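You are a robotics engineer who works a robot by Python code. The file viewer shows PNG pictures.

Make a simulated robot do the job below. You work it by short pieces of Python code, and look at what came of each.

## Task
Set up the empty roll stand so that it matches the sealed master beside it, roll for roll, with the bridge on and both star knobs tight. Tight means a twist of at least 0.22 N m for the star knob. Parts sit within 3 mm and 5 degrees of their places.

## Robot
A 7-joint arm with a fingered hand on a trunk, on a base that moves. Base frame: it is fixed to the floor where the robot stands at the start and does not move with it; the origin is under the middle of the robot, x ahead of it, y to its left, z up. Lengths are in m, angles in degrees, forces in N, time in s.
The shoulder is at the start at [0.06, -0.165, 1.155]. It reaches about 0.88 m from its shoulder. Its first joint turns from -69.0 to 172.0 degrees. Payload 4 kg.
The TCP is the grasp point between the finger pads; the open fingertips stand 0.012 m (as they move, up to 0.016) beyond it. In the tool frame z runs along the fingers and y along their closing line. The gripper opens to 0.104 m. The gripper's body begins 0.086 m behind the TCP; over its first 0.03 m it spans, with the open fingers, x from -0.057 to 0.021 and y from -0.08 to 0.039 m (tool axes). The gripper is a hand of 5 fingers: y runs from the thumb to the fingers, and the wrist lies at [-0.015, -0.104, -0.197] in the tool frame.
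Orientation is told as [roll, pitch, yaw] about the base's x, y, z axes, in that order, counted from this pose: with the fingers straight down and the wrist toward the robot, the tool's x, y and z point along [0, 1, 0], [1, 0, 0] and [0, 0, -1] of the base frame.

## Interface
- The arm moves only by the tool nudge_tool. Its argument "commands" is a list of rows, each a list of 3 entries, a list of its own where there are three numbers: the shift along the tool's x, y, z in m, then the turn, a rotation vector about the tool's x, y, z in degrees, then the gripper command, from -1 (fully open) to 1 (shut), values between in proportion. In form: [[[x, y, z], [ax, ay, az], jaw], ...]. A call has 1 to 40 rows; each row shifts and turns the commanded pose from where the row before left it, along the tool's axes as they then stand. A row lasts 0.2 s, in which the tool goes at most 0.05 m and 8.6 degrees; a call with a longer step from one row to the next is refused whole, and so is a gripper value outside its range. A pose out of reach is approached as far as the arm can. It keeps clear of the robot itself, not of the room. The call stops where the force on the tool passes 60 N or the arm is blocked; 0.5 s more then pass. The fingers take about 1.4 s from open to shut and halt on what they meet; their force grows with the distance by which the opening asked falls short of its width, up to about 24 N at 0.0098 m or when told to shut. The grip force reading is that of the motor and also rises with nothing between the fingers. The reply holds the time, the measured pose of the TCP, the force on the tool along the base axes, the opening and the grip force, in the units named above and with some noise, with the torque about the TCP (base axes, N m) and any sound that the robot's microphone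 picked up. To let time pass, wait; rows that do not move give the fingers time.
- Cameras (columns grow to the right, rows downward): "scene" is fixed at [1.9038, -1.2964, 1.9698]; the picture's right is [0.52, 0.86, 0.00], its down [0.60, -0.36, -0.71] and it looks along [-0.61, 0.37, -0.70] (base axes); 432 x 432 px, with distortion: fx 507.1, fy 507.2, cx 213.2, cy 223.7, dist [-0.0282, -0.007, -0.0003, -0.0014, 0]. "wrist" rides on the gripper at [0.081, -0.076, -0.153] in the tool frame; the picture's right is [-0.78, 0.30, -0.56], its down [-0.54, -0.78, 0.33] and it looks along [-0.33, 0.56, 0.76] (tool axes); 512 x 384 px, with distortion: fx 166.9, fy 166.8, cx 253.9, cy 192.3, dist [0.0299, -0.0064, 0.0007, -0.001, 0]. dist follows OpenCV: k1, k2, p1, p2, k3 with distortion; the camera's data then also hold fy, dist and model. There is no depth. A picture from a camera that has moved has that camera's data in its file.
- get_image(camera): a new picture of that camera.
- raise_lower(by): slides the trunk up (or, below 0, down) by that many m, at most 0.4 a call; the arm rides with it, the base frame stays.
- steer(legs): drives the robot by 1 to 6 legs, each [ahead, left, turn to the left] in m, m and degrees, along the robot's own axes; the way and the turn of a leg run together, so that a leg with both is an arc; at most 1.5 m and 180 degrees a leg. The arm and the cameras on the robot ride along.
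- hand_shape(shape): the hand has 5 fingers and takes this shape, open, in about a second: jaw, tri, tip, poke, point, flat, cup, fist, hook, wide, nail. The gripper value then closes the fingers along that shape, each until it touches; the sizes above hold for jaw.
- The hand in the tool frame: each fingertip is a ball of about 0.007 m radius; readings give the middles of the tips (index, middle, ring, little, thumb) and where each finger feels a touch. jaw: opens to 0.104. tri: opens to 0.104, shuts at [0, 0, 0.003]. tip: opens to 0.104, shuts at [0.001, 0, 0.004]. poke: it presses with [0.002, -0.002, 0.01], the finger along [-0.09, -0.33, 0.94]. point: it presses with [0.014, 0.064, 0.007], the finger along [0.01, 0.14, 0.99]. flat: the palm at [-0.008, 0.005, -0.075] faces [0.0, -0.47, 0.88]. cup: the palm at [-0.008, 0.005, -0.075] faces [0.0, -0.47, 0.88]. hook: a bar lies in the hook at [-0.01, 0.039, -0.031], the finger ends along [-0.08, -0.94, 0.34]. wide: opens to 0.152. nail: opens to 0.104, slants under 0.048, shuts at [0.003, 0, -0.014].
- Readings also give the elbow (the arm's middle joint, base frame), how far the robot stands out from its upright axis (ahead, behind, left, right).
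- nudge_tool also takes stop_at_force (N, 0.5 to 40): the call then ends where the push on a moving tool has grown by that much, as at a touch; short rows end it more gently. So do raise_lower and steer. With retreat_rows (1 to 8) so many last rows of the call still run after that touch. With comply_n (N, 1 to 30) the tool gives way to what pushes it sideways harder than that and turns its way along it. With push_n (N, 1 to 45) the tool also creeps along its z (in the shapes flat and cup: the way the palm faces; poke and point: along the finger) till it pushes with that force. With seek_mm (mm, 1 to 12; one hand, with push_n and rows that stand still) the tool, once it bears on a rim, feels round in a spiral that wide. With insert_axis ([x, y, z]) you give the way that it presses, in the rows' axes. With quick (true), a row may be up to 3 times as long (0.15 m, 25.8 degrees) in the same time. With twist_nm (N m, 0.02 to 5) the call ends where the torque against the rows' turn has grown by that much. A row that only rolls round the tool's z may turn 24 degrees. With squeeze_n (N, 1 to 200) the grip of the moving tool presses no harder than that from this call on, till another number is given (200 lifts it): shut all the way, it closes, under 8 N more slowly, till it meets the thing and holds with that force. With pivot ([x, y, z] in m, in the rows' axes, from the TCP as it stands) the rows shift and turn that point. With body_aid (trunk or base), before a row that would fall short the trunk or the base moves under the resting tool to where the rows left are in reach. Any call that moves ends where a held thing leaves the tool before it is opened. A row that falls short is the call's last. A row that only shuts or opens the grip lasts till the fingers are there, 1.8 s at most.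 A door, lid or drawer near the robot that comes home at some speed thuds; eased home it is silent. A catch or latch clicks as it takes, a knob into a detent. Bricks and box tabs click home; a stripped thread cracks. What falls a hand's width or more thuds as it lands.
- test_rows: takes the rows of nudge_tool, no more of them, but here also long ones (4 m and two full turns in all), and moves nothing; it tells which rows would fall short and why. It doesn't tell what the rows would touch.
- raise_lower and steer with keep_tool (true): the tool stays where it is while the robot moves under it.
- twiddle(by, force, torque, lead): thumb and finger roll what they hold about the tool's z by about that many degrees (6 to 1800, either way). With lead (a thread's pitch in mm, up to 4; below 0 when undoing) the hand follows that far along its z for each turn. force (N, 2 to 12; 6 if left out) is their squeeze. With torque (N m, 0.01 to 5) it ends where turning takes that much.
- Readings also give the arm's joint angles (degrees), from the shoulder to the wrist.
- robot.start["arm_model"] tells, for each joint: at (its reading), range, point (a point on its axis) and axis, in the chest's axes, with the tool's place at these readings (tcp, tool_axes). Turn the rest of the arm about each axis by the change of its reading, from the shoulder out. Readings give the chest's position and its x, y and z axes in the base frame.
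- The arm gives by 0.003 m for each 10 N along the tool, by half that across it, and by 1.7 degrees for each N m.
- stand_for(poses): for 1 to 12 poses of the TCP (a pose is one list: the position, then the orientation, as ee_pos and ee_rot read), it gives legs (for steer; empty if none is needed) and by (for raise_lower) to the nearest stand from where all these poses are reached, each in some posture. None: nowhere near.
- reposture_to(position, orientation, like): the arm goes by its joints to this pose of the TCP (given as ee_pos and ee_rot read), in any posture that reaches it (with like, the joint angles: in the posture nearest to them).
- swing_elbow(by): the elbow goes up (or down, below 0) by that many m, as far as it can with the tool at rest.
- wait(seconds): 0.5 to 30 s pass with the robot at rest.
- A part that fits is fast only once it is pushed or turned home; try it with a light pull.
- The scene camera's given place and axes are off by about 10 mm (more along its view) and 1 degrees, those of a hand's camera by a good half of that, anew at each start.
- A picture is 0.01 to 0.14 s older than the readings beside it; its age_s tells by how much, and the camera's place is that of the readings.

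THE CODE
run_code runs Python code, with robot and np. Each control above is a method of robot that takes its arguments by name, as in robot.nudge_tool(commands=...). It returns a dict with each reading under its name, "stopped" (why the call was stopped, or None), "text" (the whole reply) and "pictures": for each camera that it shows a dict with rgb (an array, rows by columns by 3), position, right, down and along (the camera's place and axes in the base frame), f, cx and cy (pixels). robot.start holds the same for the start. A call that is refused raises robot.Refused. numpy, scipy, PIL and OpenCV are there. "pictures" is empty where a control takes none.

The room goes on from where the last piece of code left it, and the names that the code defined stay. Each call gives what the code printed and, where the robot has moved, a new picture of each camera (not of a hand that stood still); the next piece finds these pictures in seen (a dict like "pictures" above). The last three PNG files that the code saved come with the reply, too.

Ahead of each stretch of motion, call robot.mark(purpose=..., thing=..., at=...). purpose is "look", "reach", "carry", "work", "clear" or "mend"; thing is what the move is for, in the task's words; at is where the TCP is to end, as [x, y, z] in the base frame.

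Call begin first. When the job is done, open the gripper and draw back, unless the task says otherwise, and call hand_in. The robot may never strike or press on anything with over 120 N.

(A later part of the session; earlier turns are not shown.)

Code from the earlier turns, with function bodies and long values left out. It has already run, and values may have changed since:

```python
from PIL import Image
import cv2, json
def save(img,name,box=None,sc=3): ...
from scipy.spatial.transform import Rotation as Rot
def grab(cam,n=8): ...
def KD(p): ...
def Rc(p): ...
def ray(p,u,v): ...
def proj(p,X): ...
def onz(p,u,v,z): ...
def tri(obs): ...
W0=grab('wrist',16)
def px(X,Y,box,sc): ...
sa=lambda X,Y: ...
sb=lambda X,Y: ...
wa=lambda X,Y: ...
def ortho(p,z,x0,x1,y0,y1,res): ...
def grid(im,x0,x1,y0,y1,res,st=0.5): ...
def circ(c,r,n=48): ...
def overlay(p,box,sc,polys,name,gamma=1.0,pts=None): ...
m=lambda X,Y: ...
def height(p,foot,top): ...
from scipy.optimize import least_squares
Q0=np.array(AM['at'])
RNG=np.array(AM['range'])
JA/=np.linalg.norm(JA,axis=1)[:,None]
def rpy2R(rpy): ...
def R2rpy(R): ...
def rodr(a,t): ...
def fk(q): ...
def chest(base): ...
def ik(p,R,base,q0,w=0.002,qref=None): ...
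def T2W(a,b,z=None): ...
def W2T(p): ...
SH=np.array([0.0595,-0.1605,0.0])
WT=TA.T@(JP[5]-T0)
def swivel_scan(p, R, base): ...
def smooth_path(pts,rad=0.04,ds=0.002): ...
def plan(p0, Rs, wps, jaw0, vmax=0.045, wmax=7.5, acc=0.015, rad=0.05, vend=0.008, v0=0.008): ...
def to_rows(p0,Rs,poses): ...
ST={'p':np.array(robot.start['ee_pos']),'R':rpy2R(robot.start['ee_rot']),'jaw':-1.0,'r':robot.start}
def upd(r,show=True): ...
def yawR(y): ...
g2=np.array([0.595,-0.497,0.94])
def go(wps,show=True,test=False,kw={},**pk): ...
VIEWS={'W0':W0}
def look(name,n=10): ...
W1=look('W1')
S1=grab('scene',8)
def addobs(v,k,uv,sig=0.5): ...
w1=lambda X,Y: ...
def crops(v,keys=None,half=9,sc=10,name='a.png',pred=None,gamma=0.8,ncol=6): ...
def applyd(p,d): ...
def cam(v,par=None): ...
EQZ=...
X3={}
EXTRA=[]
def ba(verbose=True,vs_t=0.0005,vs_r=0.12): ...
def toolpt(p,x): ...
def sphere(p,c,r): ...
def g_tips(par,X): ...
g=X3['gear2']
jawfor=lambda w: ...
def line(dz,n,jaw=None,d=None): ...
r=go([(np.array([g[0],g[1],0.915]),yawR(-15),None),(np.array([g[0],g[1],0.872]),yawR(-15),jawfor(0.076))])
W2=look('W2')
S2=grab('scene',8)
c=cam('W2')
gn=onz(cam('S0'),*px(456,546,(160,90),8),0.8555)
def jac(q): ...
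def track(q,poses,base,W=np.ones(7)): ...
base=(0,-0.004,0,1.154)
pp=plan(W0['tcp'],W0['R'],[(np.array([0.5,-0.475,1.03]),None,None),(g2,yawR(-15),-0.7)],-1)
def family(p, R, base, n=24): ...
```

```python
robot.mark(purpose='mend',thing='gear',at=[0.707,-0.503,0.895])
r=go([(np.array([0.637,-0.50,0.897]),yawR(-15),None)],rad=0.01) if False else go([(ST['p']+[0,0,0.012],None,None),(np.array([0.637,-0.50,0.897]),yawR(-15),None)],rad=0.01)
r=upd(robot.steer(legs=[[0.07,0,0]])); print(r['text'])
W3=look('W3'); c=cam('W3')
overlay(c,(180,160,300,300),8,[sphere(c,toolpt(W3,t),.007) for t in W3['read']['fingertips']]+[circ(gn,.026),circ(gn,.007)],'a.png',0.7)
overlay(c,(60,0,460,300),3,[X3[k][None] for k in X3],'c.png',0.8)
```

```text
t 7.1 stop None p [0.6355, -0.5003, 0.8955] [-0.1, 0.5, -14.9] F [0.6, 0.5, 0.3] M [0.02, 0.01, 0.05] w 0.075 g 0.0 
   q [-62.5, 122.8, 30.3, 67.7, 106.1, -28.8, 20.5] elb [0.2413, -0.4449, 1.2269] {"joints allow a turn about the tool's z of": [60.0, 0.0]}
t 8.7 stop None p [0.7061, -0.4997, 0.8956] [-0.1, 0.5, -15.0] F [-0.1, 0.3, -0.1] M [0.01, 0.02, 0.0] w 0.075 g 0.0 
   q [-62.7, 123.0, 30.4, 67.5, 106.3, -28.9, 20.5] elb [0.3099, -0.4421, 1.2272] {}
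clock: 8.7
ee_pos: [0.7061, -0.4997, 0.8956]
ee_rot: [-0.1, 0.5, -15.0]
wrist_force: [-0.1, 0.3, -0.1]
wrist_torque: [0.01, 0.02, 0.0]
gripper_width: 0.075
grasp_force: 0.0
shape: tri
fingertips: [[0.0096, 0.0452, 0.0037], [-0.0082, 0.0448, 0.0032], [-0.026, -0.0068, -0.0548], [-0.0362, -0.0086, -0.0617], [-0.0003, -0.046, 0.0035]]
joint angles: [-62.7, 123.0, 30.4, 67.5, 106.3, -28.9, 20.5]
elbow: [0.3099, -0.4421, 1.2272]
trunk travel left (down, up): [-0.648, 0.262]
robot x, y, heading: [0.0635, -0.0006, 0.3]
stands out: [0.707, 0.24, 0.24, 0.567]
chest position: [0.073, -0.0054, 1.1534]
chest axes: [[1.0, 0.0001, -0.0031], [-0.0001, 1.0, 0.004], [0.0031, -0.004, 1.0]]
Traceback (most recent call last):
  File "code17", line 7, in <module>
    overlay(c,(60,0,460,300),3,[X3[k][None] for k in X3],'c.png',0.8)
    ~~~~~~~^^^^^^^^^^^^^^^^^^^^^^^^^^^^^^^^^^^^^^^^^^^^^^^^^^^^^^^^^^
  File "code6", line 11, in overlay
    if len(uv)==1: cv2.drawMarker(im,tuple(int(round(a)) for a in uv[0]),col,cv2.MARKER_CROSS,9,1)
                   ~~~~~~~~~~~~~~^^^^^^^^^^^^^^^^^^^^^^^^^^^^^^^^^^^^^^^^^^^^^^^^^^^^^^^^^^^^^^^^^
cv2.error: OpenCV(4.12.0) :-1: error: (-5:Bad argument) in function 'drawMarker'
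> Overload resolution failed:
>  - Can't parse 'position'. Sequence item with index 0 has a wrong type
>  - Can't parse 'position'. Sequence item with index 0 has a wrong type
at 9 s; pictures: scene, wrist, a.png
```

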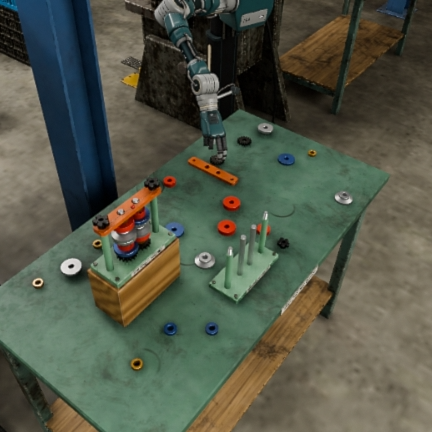

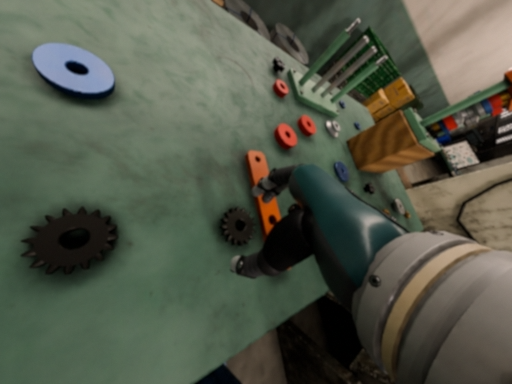

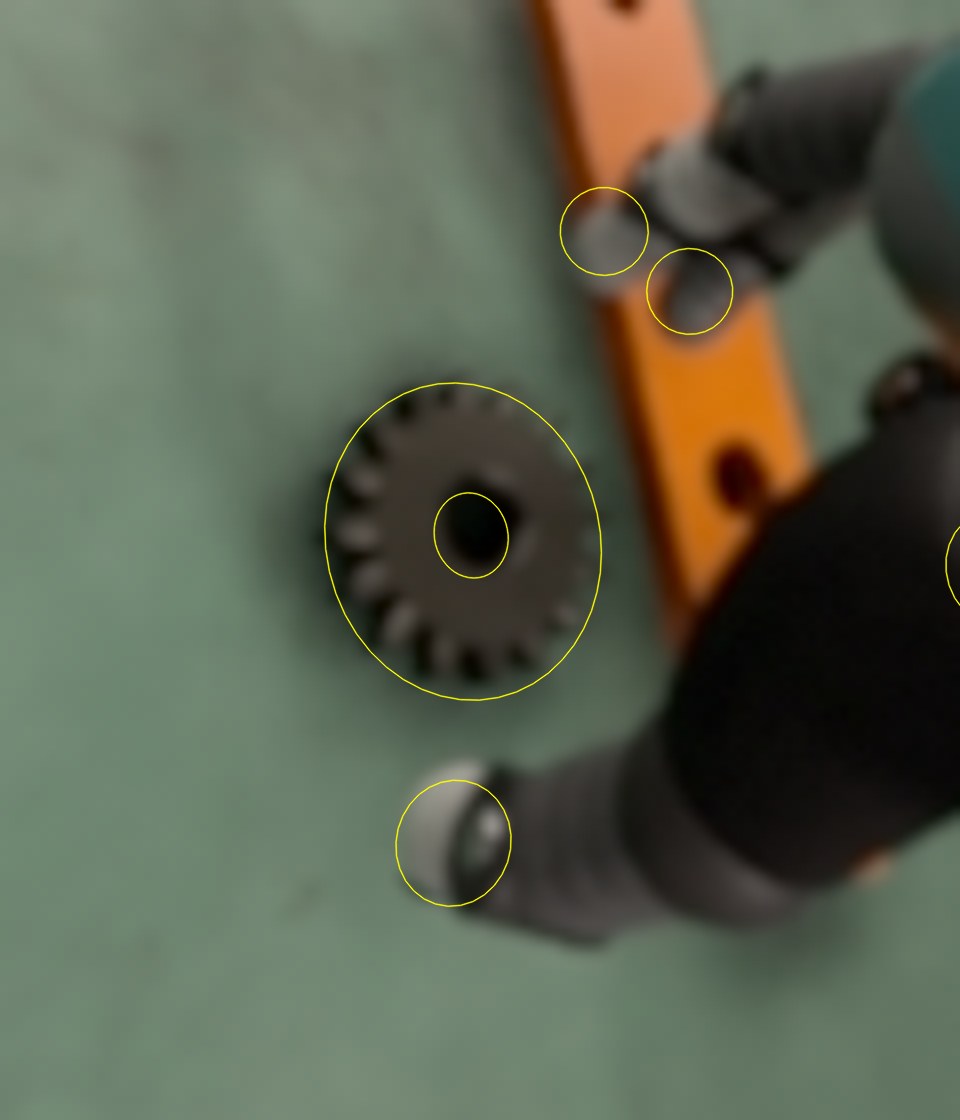

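```python
def overlay(p,box,sc,polys,name,gamma=1.0):
    img=p['rgb'] if gamma==1 else (255*(p.get('f32',p['rgb'])/255.)**gamma).astype(np.uint8)
    im=Image.fromarray(img).crop(box); im=np.array(im.resize((int(im.width*sc),int(im.height*sc)),Image.BICUBIC))
    for P in polys:
        col=(255,255,0)
        if isinstance(P,tuple): P,col=P
        if (((np.atleast_2d(P)-p['position'])@Rc(p))[:,2]<0.03).any(): continue
        uv=np.clip((proj(p,P)-np.array(box[:2])+.5)*sc-.5,-9000,9000)
        if len(uv)==1: cv2.drawMarker(im,tuple(int(round(a)) for a in uv[0]),col,cv2.MARKER_CROSS,9,1)
        else: cv2.polylines(im,[np.round(uv*8).astype(np.int32)],False,col,1,cv2.LINE_AA,3)
    if name: Image.fromarray(im).save(name)
    return im
gn=onz(cam('W3'),*px(478,524,(180,160),8),0.8555); print(gn)
gn=np.array([0.709,-0.504,0.857])
wp=[(np.array([gn[0],gn[1],0.876]),yawR(-5),jawfor(0.068))]
rows=go(wp+[(gn,None,None)],test=True)
```

```text
[ 0.712  -0.5053  0.8555]
4 every row is in reach
fingertips at the last pose, as now bent (base frame): [[0.754, -0.5, 0.854], [0.753, -0.517, 0.855], [0.699, -0.529, 0.913], [0.697, -0.54, 0.92], [0.663, -0.501, 0.855]]
at 9 s; pictures: scene, wrist
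```

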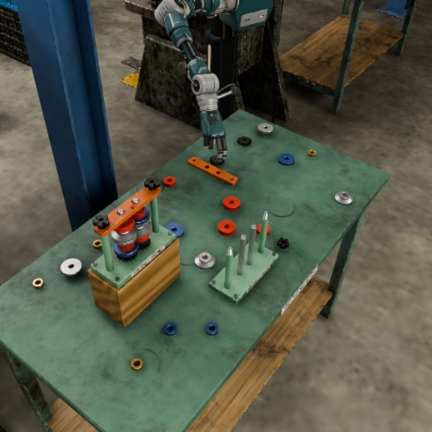

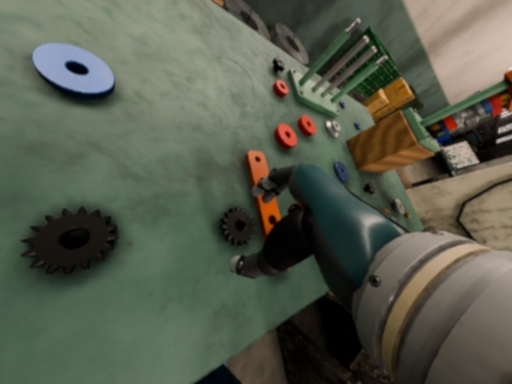

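```python
gn=np.array([0.711,-0.5035,0.848])
robot.mark(purpose='reach',thing='gear',at=[0.711,-0.5035,0.858])
r=go([(np.array([gn[0],gn[1],0.877]),yawR(-5),jawfor(0.068)),(gn,None,None)],kw=dict(stop_at_force=2),vmax=0.01,rad=0.008)
print(r.get('touch'),r['fingertips'])
W4=look('W4'); c=cam('W4')
overlay(c,(180,160,300,300),8,[sphere(c,toolpt(W4,t),.007) for t in W4['read']['fingertips']],'a.png',0.7)
```

```text
t 11.0 stop stopped in row 5: the force on the tool changed by as much as was asked; the commanded pose now lies on the row's line, as far along as the tool got p [0.7115, -0.5036, 0.8618] [0.4, -0.1, -4.9] F [0.5, 1.4, 1.9] M [-0.01, -0.05, 0.02] w 0.067 g 0.0 
   q [-65.6, 131.1, 14.5, 60.3, 160.5, -20.1, -28.1] elb [0.3455, -0.4187, 1.2302] {'touch': [None, [-0.0135, 0.0418, 0.0125], None, None, None], 'out of reach, approached as far as the arm can': 'row 5 (row 5: joint 1, 5 at its end (1 is at the shoulder); short by 0.008 m and 0.0 degrees)', "joints allow a turn about the tool's z of": [20.0, 0.0], 'stopped in row 5': "the force on the tool changed by as much as was asked; the commanded pose now lies on the row's line, as far along as the tool got"}
[None, [-0.0135, 0.0418, 0.0125], None, None, None] [[0.0083, 0.0411, 0.004], [-0.0084, 0.0413, 0.0044], [-0.026, -0.0068, -0.0548], [-0.0362, -0.0086, -0.0617], [0.0003, -0.0428, 0.0032]]
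at 11 s; pictures: scene, wrist, a.png
```

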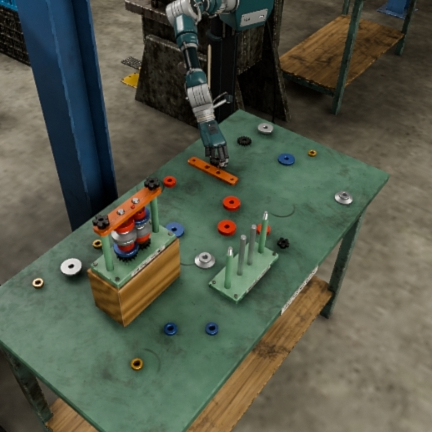

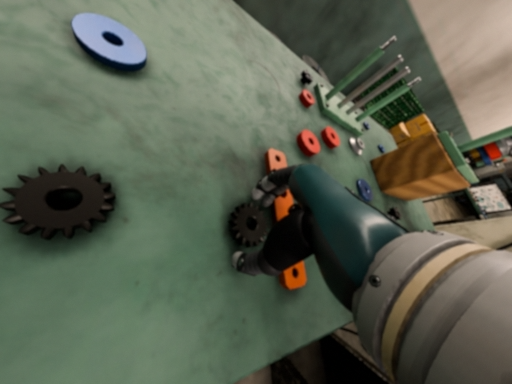

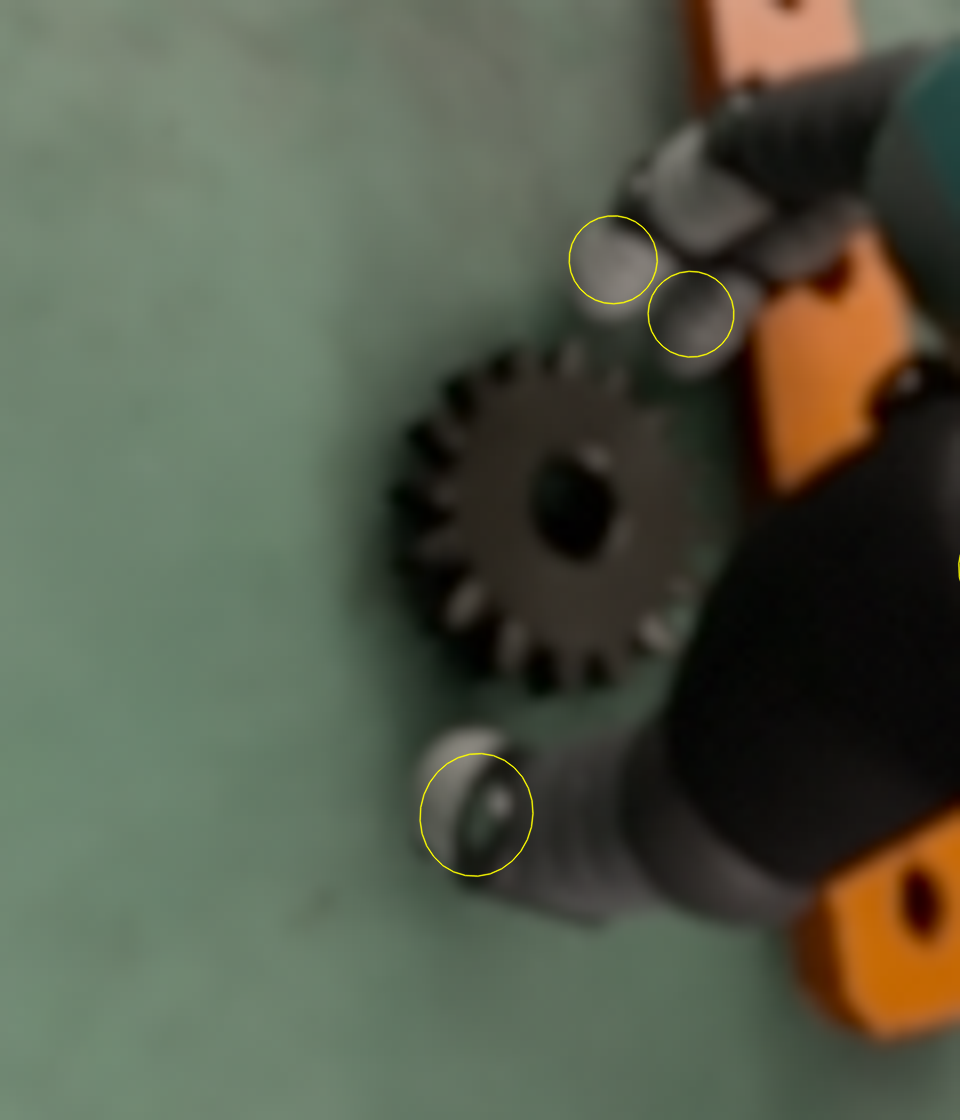

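```python
ZT=0.849
def rows_raw(rows,show=True,**kw):
    r=robot.nudge_tool(commands=rows,**kw); ST['jaw']=rows[-1][2]; return upd(r,show)
r=rows_raw(line(0.001,1)+[[[0,0,0],[0,0,0],1.0]],squeeze_n=14)
print(r.get('touch'),r['fingertips'])
W5=look('W5'); c=cam('W5')
overlay(c,(180,160,300,300),8,[sphere(c,toolpt(W5,t),.007) for t in W5['read']['fingertips']],'a.png',0.7)
```

```text
t 12.5 stop None p [0.7118, -0.5046, 0.8616] [0.4, 0.0, -5.0] F [-0.1, 0.2, 0.4] M [-0.01, -0.02, 0.01] w 0.0451 g 14.2 
   q [-65.7, 131.1, 14.6, 60.1, 160.5, -20.4, -28.1] elb [0.3455, -0.4187, 1.2302] {'touch': [[0.009, 0.0247, 0.0034], [-0.009, 0.0242, 0.0063], None, None, [-0.0001, -0.0269, 0.0027]], "joints allow a turn about the tool's z of": [20.0, 0.0]}
[[0.009, 0.0247, 0.0034], [-0.009, 0.0242, 0.0063], None, None, [-0.0001, -0.0269, 0.0027]] [[0.0089, 0.0291, 0.004], [-0.0084, 0.0278, 0.0042], [-0.0251, -0.0072, -0.0568], [-0.0362, -0.0086, -0.0617], [0.0003, -0.032, 0.0028]]
at 13 s; pictures: scene, wrist, a.png
```

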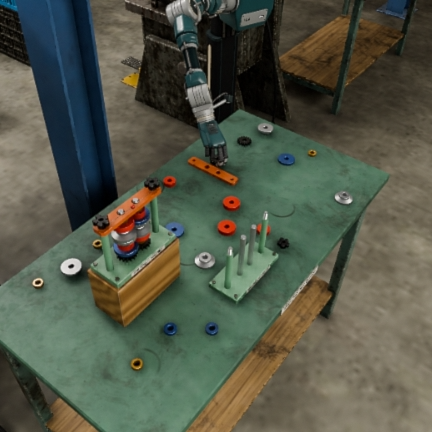

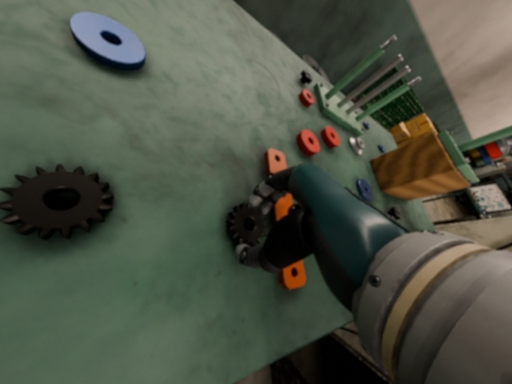

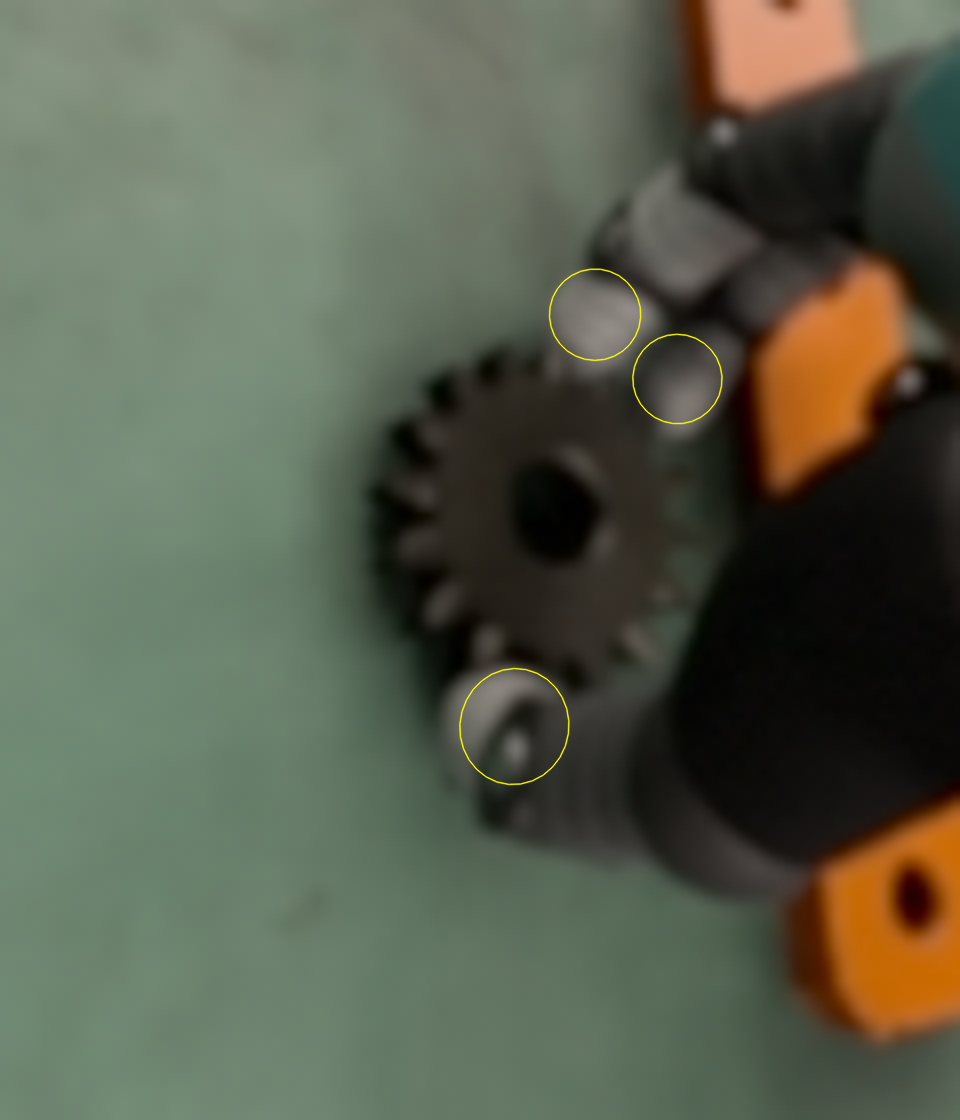

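```python
def g_z(par,X): return [(X['gear1'][2]-0.8606)/0.0007,(X['corner'][2]-0.849)/0.002]
EXTRA.append(g_z)
addobs('W2','redL1',px(474-380,96,(290,104),10),.4);addobs('W2','redL2',px(670-570,91,(307,98),10),.4);addobs('W2','br_c',px(848-760,95,(274,150),10),.4);addobs('W2','br_d',px(1046-950,91,(265,122),10),.4)
addobs('W2','post1',px(99,288-190,(355,-3),10),.5);addobs('W2','post2',px(284-190,286-190,(379,35),10),.5);addobs('W2','sh1',px(472-380,288-190,(362,16),10),.5);addobs('W2','sh2',px(662-570,291-190,(369,26),10),.5)
addobs('W2','coneC',px(866-760,282-190,(331,103),10),.6);addobs('W2','redS1',px(1051-950,284-190,(282,61),10),.4);addobs('W2','blue2',px(102,470-380,(339,144),10),.5)
addobs('W1','knob2',w1(872,414),1.0);addobs('W0','knob2',wa(781,680),1.0);addobs('W2','knob2',px(946,513,(60,0),3),1.0)
addobs('W3','br_b',px(737,478,(180,160),8),.4); addobs('W4','br_a',px(920,902,(180,160),8),.4)
addobs('S0','redS2',sb(118,422),.4); EQZ.append(('knob1','knob2'))
sX=ba()
C1=X3['corner'][:2].copy(); ang=np.radians(20.4); e1=np.array([np.cos(ang),np.sin(ang)]); e2=np.array([np.sin(ang),-np.cos(ang)]); YS=20.4-180
cs=cam('S0')
X3['redS2']=onz(cs,*sb(118,422),X3['redS1'][2]); X3['brass4']=onz(cs,*sa(410,820),X3['brass1'][2]); X3['blueS2']=onz(cs,*sa(511,715),X3['blueS'][2])
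for k in X3: print(k,W2T(X3[k]),round(X3[k][2]-ZT,4))
for uv in[(1168,255),(860,648),(560,1020),(0,750),(290,1020),(0,585)]: print(W2T(onz(cs,*sa(*uv),ZT)))
print('leg',W2T(onz(cs,*sa(985,685),0)), 'shelf',[W2T(onz(cs,*sa(995,610),z)) for z in(.15,.2,.25)])
```

```text
cost 34.997024898028435 n 119
w [-0.339   0.2983 -6.9664] [0.3851 0.3053 0.1347] +- [0.8836 1.1872 1.6822] [0.1812 0.1303 0.1733]
s [ 2.4115  1.6749 15.7937] [-0.4242  1.5497 -0.215 ]
blue1 [ 0.8337 -0.289   0.8587] [1.9 1.7 1.4] W1:0.1 S0:0.1 W2:0.1 W0:0.3
blue2 [ 0.9352 -0.7979  0.8586] [2.5 2.5 1.4] W1:0.6 S0:0.1 W2:0.4 W0:0.1
blueS [ 1.2924 -0.8871  0.8567] [5.  4.2 4.9] S0:0.0 W0:0.1
br_a [ 0.6784 -0.5771  0.8607] [1.2 1.6 1.3] W4:0.2 S0:0.1 W0:0.7
br_b [ 0.7328 -0.5575  0.8608] [1.3 1.5 1.3] W3:0.1 S0:0.0 W0:0.5
br_c [ 0.7773 -0.5398  0.8608] [1.5 1.5 1.3] W1:0.1 S0:0.1 W2:0.2 W0:0.3
br_d [ 0.8318 -0.5192  0.8609] [1.8 1.6 1.3] W1:0.0 S0:0.3 W2:0.0 W0:0.2
brass1 [ 0.8545 -0.1884  0.8605] [2.8 2.2 1.9] S0:0.1 W0:0.0
brass2 [ 0.8713 -1.0198  0.8589] [2.9 3.  1.9] W1:0.6 S0:0.1 W0:0.7
brass3 [ 0.9248 -1.2158  0.8599] [3.5 3.7 2.1] W1:0.2 S0:0.0 W0:0.3
coneA [ 0.6546 -0.2518  0.8707] [2.3 1.8 1.4] S0:0.3 W0:0.2
coneB [ 1.0916 -0.2542  0.8706] [3.2 2.7 1.5] S0:0.1 W0:0.3
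coneC [ 1.0877 -0.7825  0.8706] [3.  2.7 1.5] W1:0.2 S0:0.2 W2:0.2 W0:0.6
coneD [ 0.9252 -1.1198  0.8708] [3.3 3.3 1.5] W1:0.0 S0:0.1 W0:0.2
corner [ 0.4727 -0.2439  0.8482] [2.8 2.4 1.6] S0:0.6 W0:0.3
corner2 [ 1.078  -0.0201  0.8481] [4.6 3.6 1.7] S0:0.9 W0:0.5
gear1 [ 0.6684 -0.3567  0.8604] [1.2 1.4 0.7] W1:0.1 S0:0.1 W2:0.1 W0:0.2
gear2 [ 0.6421 -0.4772  0.8603] [1.3 1.3 0.8] W1:0.1 S0:0.2 W0:0.4
knob1 [ 1.1553 -0.553   0.8681] [4.1 3.3 2.5] W1:0.3 S0:0.1 W0:0.7
knob2 [ 0.9264 -0.9248  0.8682] [5.9 7.3 2.5] W1:0.4 W2:0.5 W0:0.3
mk1 [ 1.0559 -0.9116  1.1825] [4.6 3.3 2.6] S0:0.3 W0:0.9
mk2 [ 1.1119 -1.0648  1.1825] [4.8 3.5 2.6] S0:0.1 W0:0.4
post1 [ 1.1511 -0.6323  1.0254] [3.4 2.6 1.6] W1:0.2 S0:0.0 W2:0.1 W0:0.2
post2 [ 1.2094 -0.7857  1.0254] [3.7 3.  1.7] W1:0.2 S0:0.3 W2:0.2 W0:0.2
redL1 [ 0.929  -0.586   0.8648] [2.2 1.9 1.4] W1:0.1 S0:0.1 W2:0.1 W0:0.2
redL2 [ 1.0132 -0.6587  0.8648] [2.6 2.3 1.4] W1:0.3 S0:0.0 W2:0.2 W0:0.1
redS1 [ 1.0788 -0.5669  0.8655] [3.8 2.4 1.9] W1:0.4 S0:0.6 W2:0.3 W0:0.5
sh1 [ 1.173  -0.6876  1.0183] [3.5 2.8 1.7] W1:0.4 S0:0.1 W2:0.3 W0:0.2
sh2 [ 1.1907 -0.7325  1.0183] [3.6 2.9 1.7] W1:0.0 S0:0.0 W2:0.2 W0:0.4
blue1 [0.3226 0.1681] 0.0097
blue2 [0.2403 0.6804] 0.0096
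blueS [0.544  0.8885] 0.0077
br_a [0.0766 0.384 ] 0.0117
br_b [0.1345 0.3845] 0.0118
br_c [0.1823 0.3835] 0.0118
br_d [0.2405 0.3831] 0.0119
brass1 [0.3771 0.0811] 0.0115
brass2 [0.1031 0.8661] 0.0099
brass3 [0.0849 1.0685] 0.0109
coneA [0.1677 0.0708] 0.0217
coneB [0.5764 0.2253] 0.0216
coneC [0.3886 0.7191] 0.0216
coneD [0.1188 0.9786] 0.0218
corner [0. 0.] -0.0008
corner2 [0.6453 0.0012] -0.0009
gear1 [0.1441 0.1739] 0.0114
gear2 [0.0774 0.2777] 0.0113
knob1 [0.532  0.5276] 0.0191
mk1 [0.3138 0.829 ] 0.3335
mk2 [0.3129 0.9922] 0.3335
post1 [0.5004 0.6005] 0.1764
post2 [0.5016 0.7646] 0.1764
redL1 [0.3084 0.4797] 0.0158
redL2 [0.3619 0.5771] 0.0158
redS1 [0.4555 0.514 ] 0.0165
sh1 [0.5017 0.6599] 0.1693
sh2 [0.5026 0.7082] 0.1693
knob2 [0.1879 0.7963] 0.0192
redS2 [0.0857 0.5235] 0.0165
brass4 [0.4653 1.0809] 0.0115
blueS2 [0.4621 0.9545] 0.0077
[0.6462 0.0076]
[0.6565 0.7056]
[0.6595 1.1282]
[0.148  1.2416]
[0.5042 1.2502]
[0.0025 1.1353]
leg [0.6063 0.0549] shelf [array([0.5814, 0.0353]), array([0.5922, 0.0752]), array([0.6029, 0.115 ])]
at 13 s; pictures: none, as the robot has not moved
```

```python
def segd(a,b,c,d,n=14):
    A=a+(b-a)*np.linspace(0,1,n)[:,None]; v=d-c; t=np.clip((A-c)@v/(v@v),0,1); return np.linalg.norm(A-c-t[:,None]*v,axis=1).min()
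def boxd(a,b,lo,hi,n=14):
    A=a+(b-a)*np.linspace(0,1,n)[:,None]; T=np.c_[(A[:,:2]-C1)@e1,(A[:,:2]-C1)@e2,A[:,2]]
    return np.linalg.norm(np.maximum(0,np.maximum(np.array(lo)-T,T-np.array(hi))),axis=1).min()
HANDC=[((-.015,-.104,-.197),(-.015,-.06,-.14),.043),((0,-.05,-.13),(0,.015,-.085),.026),((-.035,-.05,-.13),(-.035,.015,-.085),.024),((0,-.035,-.09),(0,-.045,-.045),.02),((0,-.045,-.045),(0,-.042,0),.011),
 ((.009,.02,-.08),(.009,.05,-.03),.011),((.009,.05,-.03),(.009,.042,0),.009),((-.009,.05,-.03),(-.009,.042,0),.009),((-.03,.025,-.04),(-.03,-.008,-.055),.014),((-.043,.02,-.05),(-.037,-.008,-.06),.01),((.081,-.076,-.153),(.03,-.08,-.16),.025)]
def clear(q,base,p,R,stand=True):
    c,Rb=chest(base); pts=fk(q)[2]@Rb.T+c
    caps=[('ua',pts[1],pts[3],.055),('fa',pts[3],pts[5],.05)]+[('h%d'%i,p+R@np.array(a),p+R@np.array(b),r) for i,(a,b,r) in enumerate(HANDC)]
    best=(9,'')
    for n,a,b,r in caps:
        ds=[(boxd(a,b,(.26,.795,.8),(.368,1.027,1.03))-r,'block'),(boxd(a,b,(.283,.81,1.0),(.345,1.012,1.186))-r,'master')]
        if stand:
            for k in('post1','post2','sh1','sh2'): ds.append((segd(a,b,np.r_[X3[k][:2],ZT],X3[k]-[0,0,.007])-r-.007,k))
        m=min(ds)
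        if m[0]<best[0]: best=(round(m[0],3),n+'-'+m[1])
    return best
def simulate(q,p0,Rs,wps,base,**pk):
    pp=plan(p0,Rs,wps,0,**pk); qs=track(q,pp,base); Q=np.array(qs)
    mg=np.minimum(Q-RNG[:,0],RNG[:,1]-Q).min(0); cl=min(clear(a,base,b[0],b[1]) for a,b in zip(qs,pp))
    return qs[-1],pp[-1][0],pp[-1][1],'n%d q%s margin %d(j%d) step %d clear %s'%(len(pp),np.round(qs[-1]).astype(int),mg.min(),mg.argmin()+1,np.abs(np.diff(np.vstack([q,Q]),axis=0)).max(),cl)
dyR=lambda dy:yawR(YS+dy)
up=lambda p,z:np.array([p[0],p[1],z])
for b2,cz in((0.22,1.28),(0.12,1.28)):
    base=(*T2W(0.905,b2),YS+90,cz); print('base',b2,cz)
    ps=up(X3['sh2'],1.05); fam=family(ps,dyR(40),base); q=fam[2][1]; print([np.round(f[1]) for f in fam[1:4]])
    for k,dy in(('gear1',0),('brass1',0),('blue1',0),('blue2',45),('redL1',30),('redS2',20),('redS1',50),('coneB',60),('coneA',0),('coneC',80),('redL2',50)):
        x=X3[k]
        q1,p1,R1,s1=simulate(q,ps,dyR(40),[(up(x,1.04),dyR(dy),None),(up(x,0.862),None,None)],base,rad=0.08)
        q2,p2,R2,s2=simulate(q1,p1,R1,[(up(x,1.05),dyR(dy),None),(ps,dyR(40),None)],base,rad=0.08)
        print(k,s1,'|',s2); q=q2
```

```text
base 0.22 1.28
[array([  23.,   24.,   16.,  114.,   -3., -112.,   28.]), array([  20.,   36.,    9.,  114.,   10., -111.,   42.]), array([  19.,   48.,    1.,  114.,   22., -107.,   55.])]
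gear1 n20 q[-22  28  95  72  21 -65   0] margin 3(j6) step 8 clear (np.float64(0.017), 'h4-post1') | n20 q[  20   38    8  114   12 -110   44] margin 3(j6) step 8 clear (np.float64(0.018), 'h4-post1')
brass1 n20 q[-25 -10 108 112  35 -72 -10] margin -3(j4) step 9 clear (np.float64(0.018), 'h4-post1') | n20 q[  20   40    6  114   14 -110   47] margin -3(j4) step 9 clear (np.float64(0.019), 'h4-post1')
blue1 n18 q[-26  -2  93 111  24 -71   6] margin 0(j6) step 9 clear (np.float64(0.013), 'h4-post1') | n19 q[  19   43    4  114   17 -109   49] margin 0(j6) step 9 clear (np.float64(0.016), 'h4-post1')
blue2 n12 q[ 10  46  22  62  29 -57  13] margin 7(j6) step 7 clear (np.float64(0.023), 'h4-sh1') | n12 q[  19   43    4  114   17 -109   50] margin 6(j6) step 7 clear (np.float64(0.025), 'h4-sh1')
redL1 n13 q[-22  23  52 104  19 -71  22] margin 6(j6) step 9 clear (np.float64(0.021), 'h4-sh1') | n13 q[  19   45    3  114   19 -108   51] margin 6(j6) step 9 clear (np.float64(0.022), 'h4-sh1')
redS2 n16 q[  8  55  36  38  26 -49  14] margin 7(j6) step 9 clear (np.float64(0.02), 'h4-sh1') | n16 q[  19   46    2  114   20 -108   53] margin 6(j6) step 9 clear (np.float64(0.022), 'h4-sh1')
redS1 n10 q[-31  19  37 123  20 -69  22] margin 7(j6) step 12 clear (np.float64(0.012), 'h4-post1') | n10 q[  19   48    1  114   21 -107   54] margin 7(j6) step 12 clear (np.float64(0.017), 'h4-post1')
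coneB n17 q[-39 -38  85 133  67 -71 -58] margin -17(j4) step 15 clear (np.float64(0.017), 'h7-post1') | n17 q[  19   55   -4  114   28 -104   62] margin -17(j4) step 15 clear (np.float64(0.019), 'h7-post1')
coneA n22 q[-39  23  97  69  38 -59  -4] margin 10(j6) step 12 clear (np.float64(0.014), 'h4-post1') | n22 q[  20   58   -6  114   30 -103   64] margin 10(j6) step 13 clear (np.float64(0.015), 'h4-post1')
coneC n12 q[  1  54   4  79  54 -51  -1] margin 14(j6) step 10 clear (np.float64(-0.012), 'h10-sh1') | n12 q[  20   59   -7  114   31 -102   65] margin 12(j6) step 11 clear (np.float64(-0.005), 'h10-sh1')
redL2 n10 q[-26  40  32 102  30 -62  28] margin 14(j6) step 16 clear (np.float64(0.008), 'h10-post1') | n10 q[  21   61   -9  114   33 -101   67] margin 13(j6) step 18 clear (np.float64(0.01), 'h10-post1')
base 0.12 1.28
[array([  37.,   24.,    6.,   93.,   -5., -103.,   32.]), array([  37.,   34.,   -4.,   93.,    7., -102.,   43.]), array([  39.,   45.,  -17.,   93.,   20., -100.,   54.])]
gear1 n20 q[-18  30  81  76  14 -66  14] margin 7(j6) step 8 clear (np.float64(0.017), 'h4-post1') | n20 q[  37   36   -6   93    9 -102   45] margin 7(j6) step 8 clear (np.float64(0.018), 'h4-post1')
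brass1 n20 q[-26 -11  91 121  22 -71   8] margin -3(j6) step 9 clear (np.float64(0.018), 'h4-post1') | n20 q[  37   38   -8   93   12 -102   47] margin -3(j6) step 9 clear (np.float64(0.019), 'h4-post1')
blue1 n18 q[-29   3  75 115  13 -74  27] margin 0(j6) step 9 clear (np.float64(0.013), 'h4-post1') | n19 q[  38   40  -11   93   14 -101   49] margin 0(j6) step 9 clear (np.float64(0.016), 'h4-post1')
blue2 n12 q[ 40  46  -2  32  28 -47  11] margin 15(j6) step 9 clear (np.float64(0.023), 'h4-sh1') | n12 q[  38   40  -11   93   14 -101   50] margin 13(j6) step 9 clear (np.float64(0.025), 'h4-sh1')
redL1 n13 q[-14  36  34  94  17 -70  38] margin 13(j6) step 9 clear (np.float64(0.021), 'h4-sh1') | n13 q[  38   41  -12   93   15 -101   51] margin 13(j6) step 9 clear (np.float64(0.022), 'h4-sh1')
redS2 n16 q[ 49  57   3   6  24 -38  14] margin 4(j4) step 19 clear (np.float64(0.02), 'h4-sh1') | n16 q[  38   42  -13   93   16 -101   52] margin 4(j4) step 18 clear (np.float64(0.022), 'h4-sh1')
redS1 n10 q[-20  37  20 112  18 -70  40] margin 13(j6) step 13 clear (np.float64(0.012), 'h4-post1') | n10 q[  39   43  -14   93   17 -100   53] margin 14(j6) step 13 clear (np.float64(0.017), 'h4-post1')
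coneB n17 q[-48 -28  57 140  45 -59 -31] margin -18(j4) step 15 clear (np.float64(0.017), 'h7-post1') | n17 q[ 41  47 -20  93  23 -99  57] margin -18(j4) step 17 clear (np.float64(0.019), 'h7-post1')
coneA n22 q[-36  24  85  79  30 -61  13] margin 13(j6) step 14 clear (np.float64(0.014), 'h4-post1') | n22 q[ 42  49 -23  93  25 -98  59] margin 13(j6) step 16 clear (np.float64(0.015), 'h4-post1')
coneC n12 q[ 30  49 -18  56  56 -49  -7] margin 19(j6) step 11 clear (np.float64(-0.012), 'h10-sh1') | n12 q[ 42  49 -23  93  25 -98  59] margin 17(j6) step 11 clear (np.float64(-0.005), 'h10-sh1')
redL2 n10 q[ -9  58   4  89  33 -56  46] margin 18(j6) step 18 clear (np.float64(0.008), 'h10-post1') | n10 q[ 42  50 -25  93  26 -97  60] margin 17(j6) step 20 clear (np.float64(0.01), 'h10-post1')
at 13 s; pictures: none, as the robot has not moved
```

```python
def rect(p,o,u,v,ur,vr,res,gamma=0.7):
    us=np.arange(ur[0],ur[1],res); vs=np.arange(vr[1],vr[0],-res); U,V=np.meshgrid(us,vs)
    Pp=o+U[...,None]*u+V[...,None]*v; uv=proj(p,Pp.reshape(-1,3)).reshape(U.shape+(2,)).astype(np.float32)
    im=cv2.remap(p['f32'],uv[...,0],uv[...,1],cv2.INTER_CUBIC)
    return (255*np.clip(im/255,0,1)**gamma).astype(np.uint8)
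MC=np.r_[(X3['mk1'][:2]+X3['mk2'][:2])/2,ZT+0.15+0.012]
def mview(v,res=0.0003,ur=(-.08,.08)):
    c=cam(v); d=MC-c['position']; d[2]=0; d/=np.linalg.norm(d); u=np.array([d[1],-d[0],0])
    im=rect(c,MC,u,np.array([0,0,1.]),ur,(-.02,.18),res)
    for h in np.arange(0,.17,.01):
        y=int(round((.18-h)/res)); cv2.line(im,(0,y),(12,y),(255,255,0),1); cv2.putText(im,'%d'%round(h*1e3),(14,y+4),0,.4,(255,255,0))
    return im
Image.fromarray(np.hstack([mview(v) for v in('W1','W2','W3')])).save('a.png')
```

```text
at 13 s; pictures: a.png
```

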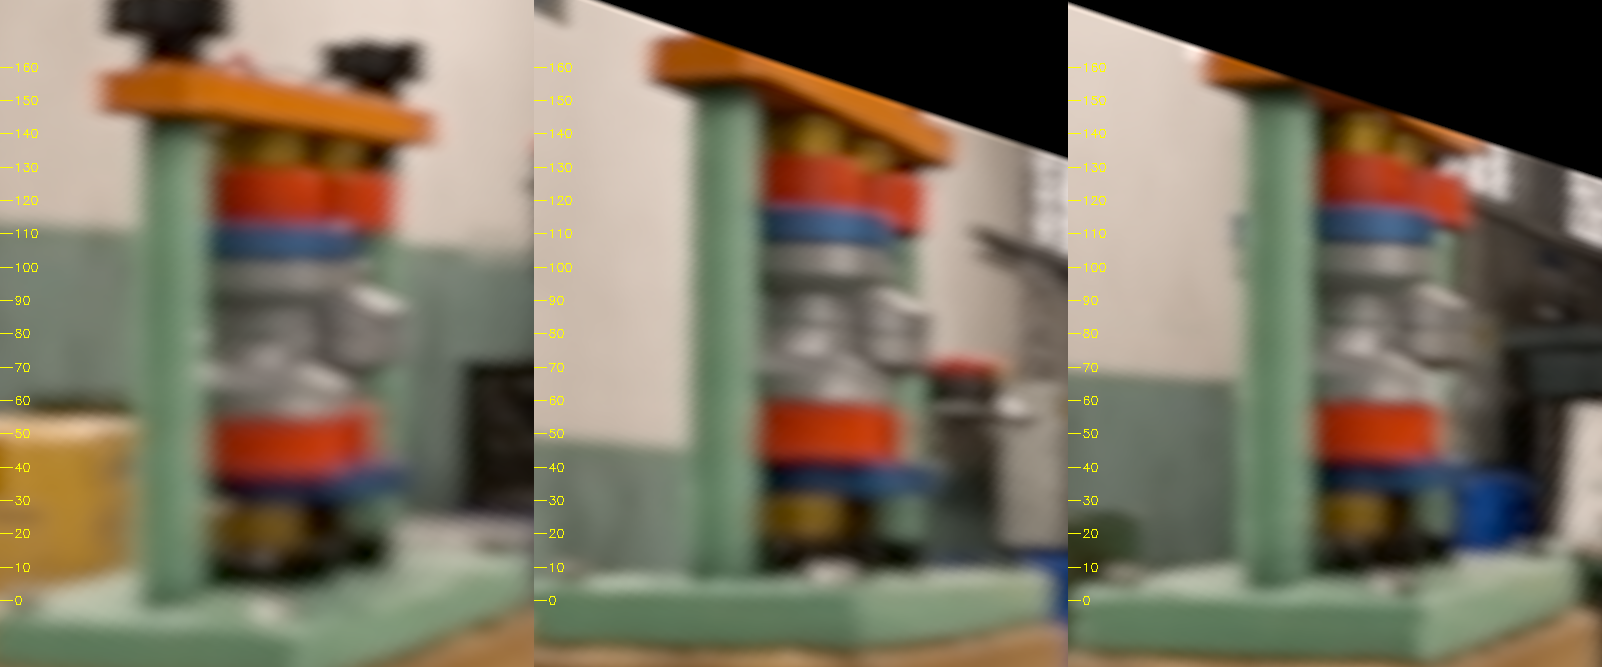

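```python
def curbase():
    r=ST['r']; ax=np.array(r['chest axes']); return (r['chest position'][0],r['chest position'][1],np.degrees(np.arctan2(ax[0][1],ax[0][0])),r['chest position'][2])
def curq(): return np.array(ST['r']['joint angles'],float)
b0=curbase(); q=curq(); print(b0)
b1=(*T2W(0.905,0.10),YS+90,1.29)
for rel,yw in(((0.33,-0.42,1.05),0),((0.33,-0.30,1.02),0),((0.33,-0.22,1.0),0),((0.30,-0.30,0.98),-10),((0.33,-0.3,1.02),20),((0.33,-0.2,1.02),20),((0.3,-0.35,1.0),-30)):
    pc=np.array(rel)+[b0[0],b0[1],0]
    q1,p1,R1,s1=simulate(q,ST['p'],ST['R'],[(np.array([0.69,-0.497,0.95]),None,None),(pc,yawR(yw),None)],b0,rad=0.08)
    c,Rb=chest(b1); p1=c+Rb@(pc-chest(b0)[0]); R1=Rb@R1
    q2,p2,R2,s2=simulate(q1,p1,R1,[(up(X3['sh1'],1.06),dyR(40),None)],b1)
    print(rel,yw,s1,'|',s2)
```

```text
(0.0725, -0.0042, np.float64(-0.011459155749827723), 1.1541)
(0.33, -0.42, 1.05) 0 n11 q[ 24 146 -49 126 151 -22 -29] margin 0(j2) step 11 clear (np.float64(0.394), 'h7-post1') | n9 q[-50 178 -29 100 196  -2  20] margin -31(j5) step 12 clear (np.float64(0.042), 'h6-sh2')
(0.33, -0.3, 1.02) 0 n12 q[ 10 157 -37 145 155   0 -17] margin -10(j2) step 10 clear (np.float64(0.394), 'h7-post1') | n9 q[-50 178 -29 100 198  -2  18] margin -33(j5) step 9 clear (np.float64(0.042), 'h6-sh2')
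(0.33, -0.22, 1.0) 0 n13 q[ -1 168 -21 154 165  14  -9] margin -20(j2) step 11 clear (np.float64(0.394), 'h7-post1') | n9 q[-50 179 -29 100 200  -2  16] margin -35(j5) step 8 clear (np.float64(0.042), 'h6-sh2')
(0.3, -0.3, 0.98) -10 n12 q[  1 160 -42 153 158  17 -15] margin -13(j2) step 12 clear (np.float64(0.395), 'h7-post1') | n9 q[-50 179 -29 100 202  -2  14] margin -37(j5) step 8 clear (np.float64(0.041), 'h6-sh1')
(0.33, -0.3, 1.02) 20 n12 q[ 21 143 -39 139 147 -16 -32] margin 1(j1) step 11 clear (np.float64(0.394), 'h7-post1') | n12 q[-50 179 -29 100 199  -2  17] margin -35(j5) step 8 clear (np.float64(0.042), 'h6-sh2')
(0.33, -0.2, 1.02) 20 n13 q[  8 156 -20 150 154  -1 -19] margin -8(j2) step 11 clear (np.float64(0.395), 'h7-post1') | n12 q[-50 179 -29 100 199  -2  17] margin -35(j5) step 6 clear (np.float64(0.042), 'h6-sh2')
(0.3, -0.35, 1.0) -30 n12 q[ -1 169 -44 150 167  14  -4] margin -21(j2) step 11 clear (np.float64(0.394), 'h7-post1') | n9 q[-50 178 -29 100 197  -2  18] margin -33(j5) step 8 clear (np.float64(0.042), 'h6-sh2')
at 13 s; pictures: none, as the robot has not moved
```

```python
pl=np.array([0.67,-0.49,1.0])
q1,p1,R1,s1=simulate(curq(),ST['p'],ST['R'],[(np.array([0.705,-0.503,0.92]),None,None),(pl,yawR(-15),None)],b0,rad=0.04); print(s1)
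c,Rb=chest(b0)
for rel,yw in(((0.45,-0.40,1.0),-40),((0.50,-0.38,1.0),-45),((0.42,-0.30,1.0),-30)):
    pc=np.array(rel)+[b0[0],b0[1],0]
    fam=family(pc,yawR(yw),b0); qt=fam[3][1]; print(rel,np.round(qt),fam[3][3])
    for t in np.linspace(0,1,9):
        a,b,pts=fk(q1+(qt-q1)*t); a=Rb@a+c; print('   ',a,'tilt %.0f'%np.degrees(np.arccos(-b[2,2])),'elb',Rb@pts[3]+c,'dev %.2f'%segd(a,a+1e-6,pl,pc))
```

```text
n6 q[-37 141 -11  79 160 -20  -9] margin 1(j1) step 7 clear (np.float64(0.392), 'h7-post1')
(0.45, -0.4, 1.0) [  20.   55.   10.  122.   36. -113.   48.] [ 0.2156 -0.4464  0.9826]
    [ 0.67 -0.49  1.  ] tilt 0 elb [ 0.3045 -0.3788  1.3557] dev 0.00
    [ 0.6028 -0.4769  0.9724] tilt 12 elb [ 0.257  -0.4238  1.3371] dev 0.04
    [ 0.5478 -0.4581  0.9512] tilt 20 elb [ 0.2141 -0.4599  1.3033] dev 0.06
    [ 0.5092 -0.4411  0.936 ] tilt 25 elb [ 0.1803 -0.486   1.257 ] dev 0.07
    [ 0.4897 -0.4291  0.9273] tilt 26 elb [ 0.1587 -0.501   1.2016] dev 0.08
    [ 0.4883 -0.4215  0.9275] tilt 23 elb [ 0.1515 -0.5045  1.1416] dev 0.08
    [ 0.4996 -0.4162  0.9401] tilt 17 elb [ 0.1594 -0.4963  1.082 ] dev 0.07
    [ 0.5142 -0.4111  0.9656] tilt 9 elb [ 0.1815 -0.4767  1.0275] dev 0.04
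    [ 0.5225 -0.4042  1.    ] tilt 0 elb [ 0.2156 -0.4464  0.9826] dev 0.00
(0.5, -0.38, 1.0) [  34.   51.   -6.  114.   30. -115.   53.] [ 0.2684 -0.43    0.9905]
    [ 0.67 -0.49  1.  ] tilt 0 elb [ 0.3045 -0.3788  1.3557] dev 0.00
    [ 0.598  -0.4963  0.9795] tilt 11 elb [ 0.2499 -0.426   1.3386] dev 0.06
    [ 0.5396 -0.4904  0.9556] tilt 19 elb [ 0.2026 -0.4633  1.3026] dev 0.11
    [ 0.501  -0.4787  0.9324] tilt 24 elb [ 0.1687 -0.4892  1.2515] dev 0.13
    [ 0.4856 -0.4652  0.9146] tilt 26 elb [ 0.1523 -0.5027  1.191 ] dev 0.15
    [ 0.4931 -0.4504  0.9083] tilt 24 elb [ 0.1556 -0.5034  1.1279] dev 0.14
    [ 0.5174 -0.4329  0.9192] tilt 18 elb [ 0.1783 -0.4911  1.0693] dev 0.11
    [ 0.5481 -0.4112  0.9506] tilt 10 elb [ 0.2175 -0.4664  1.0218] dev 0.06
    [ 0.5725 -0.3842  1.    ] tilt 0 elb [ 0.2684 -0.43    0.9905] dev 0.00
(0.42, -0.3, 1.0) [  25.   51.    2.  136.   40. -121.   54.] [ 0.239  -0.4308  0.9711]
    [ 0.67 -0.49  1.  ] tilt 0 elb [ 0.3045 -0.3788  1.3557] dev 0.00
    [ 0.5883 -0.4691  0.9621] tilt 15 elb [ 0.2538 -0.4259  1.3362] dev 0.06
    [ 0.5209 -0.4365  0.9345] tilt 26 elb [ 0.2089 -0.4631  1.2997] dev 0.10
    [ 0.4728 -0.4042  0.9163] tilt 32 elb [ 0.1748 -0.489   1.2494] dev 0.12
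    [ 0.4475 -0.3777  0.9064] tilt 34 elb [ 0.1553 -0.5027  1.1897] dev 0.13
    [ 0.4451 -0.3569  0.9069] tilt 31 elb [ 0.1527 -0.5035  1.1263] dev 0.12
    [ 0.4598 -0.3389  0.9222] tilt 23 elb [ 0.1672 -0.4914  1.0651] dev 0.09
    [ 0.48   -0.3215  0.9546] tilt 13 elb [ 0.1971 -0.4669  1.0117] dev 0.05
    [ 0.4925 -0.3042  1.    ] tilt 0 elb [ 0.239  -0.4308  0.9711] dev 0.00
at 13 s; pictures: none, as the robot has not moved
```

```python
pl=np.array([0.68,-0.49,1.01])
robot.mark(purpose='carry',thing='gear',at=[1.173,-0.688,1.06])
r=go([(np.array([0.708,-0.504,0.92]),None,None),(pl,yawR(-15),None)],rad=0.04); print(r.get('touch'))
r=upd(robot.raise_lower(by=0.135)); b0=curbase(); print(b0)
c1,Rb1=chest(b1); c,Rb=chest(b0)
rel=Rb1.T@(up(X3['sh1'],1.075)-c1); print(rel)
pc=c+Rb@rel; fam=family(pc,yawR(-50),b0); qt=fam[3][1]; print(pc,np.round(qt)); q1=curq()
for t in np.linspace(0,1,9):
    a,b,pts=fk(q1+(qt-q1)*t); a=Rb@a+c; print('   ',a,'tilt %.0f'%np.degrees(np.arccos(min(1,-b[2,2]))),'elb',Rb@pts[3]+c,'dev %.2f'%segd(a,a+1e-6,ST['p'],pc))
W6=look('W6'); c=cam('W6')
overlay(c,(180,160,300,300),8,[],'a.png',0.7)
```

```text
t 14.2 stop None p [0.679, -0.4883, 1.0088] [-0.1, -0.2, -14.9] F [0.7, 0.1, -0.9] M [0.0, 0.0, 0.03] w 0.0408 g 14.0 
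   q [-35.0, 134.1, 0.3, 77.6, 131.3, -27.1, 10.7] elb [0.2813, -0.4098, 1.3361] {'touch': [[0.0073, 0.0243, 0.0035], [-0.0071, 0.0236, 0.0038], None, None, [-0.0004, -0.027, 0.0026]], "joints allow a turn about the tool's z of": [100.0, -60.0]}
[[0.0073, 0.0243, 0.0035], [-0.0071, 0.0236, 0.0038], None, None, [-0.0004, -0.027, 0.0026]]
t 16.5 stop None p [0.6806, -0.4887, 1.1449] [0.0, -0.1, -14.9] F [-0.7, 0.2, -1.0] M [0.01, -0.01, 0.02] w 0.0408 g 13.5 
   q [-35.2, 133.7, 1.0, 77.6, 130.3, -27.3, 11.3] elb [0.2819, -0.4099, 1.4676] {'touch': [[0.0076, 0.0245, 0.004], [-0.0073, 0.023, 0.004], None, None, [-0.0005, -0.0268, 0.0028]]}
(0.0717, -0.0045, np.float64(-0.011459155749827723), 1.2884)
[ 0.5599 -0.4033 -0.215 ]
[ 0.6315 -0.4079  1.0734] [  36.   47.  -12.  100.   21. -104.   54.]
    [ 0.6785 -0.4848  1.1499] tilt 1 elb [ 0.2829 -0.4099  1.4707] dev 0.01
    [ 0.6153 -0.5319  1.1364] tilt 4 elb [ 0.2306 -0.4502  1.4464] dev 0.08
    [ 0.5639 -0.5582  1.1091] tilt 9 elb [ 0.188  -0.4802  1.4049] dev 0.14
    [ 0.531  -0.5656  1.0754] tilt 12 elb [ 0.1603 -0.4987  1.3507] dev 0.17
    [ 0.52   -0.5569  1.0435] tilt 14 elb [ 0.1509 -0.505   1.2899] dev 0.18
    [ 0.5302 -0.5348  1.0216] tilt 13 elb [ 0.161  -0.4989  1.2291] dev 0.17
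    [ 0.5576 -0.5014  1.0167] tilt 11 elb [ 0.1894 -0.4807  1.1752] dev 0.13
    [ 0.5946 -0.4586  1.0335] tilt 6 elb [ 0.2325 -0.4509  1.134 ] dev 0.07
    [ 0.6315 -0.4079  1.0734] tilt 0 elb [ 0.285  -0.4106  1.1101] dev 0.00
at 16 s; pictures: scene, wrist, a.png
```

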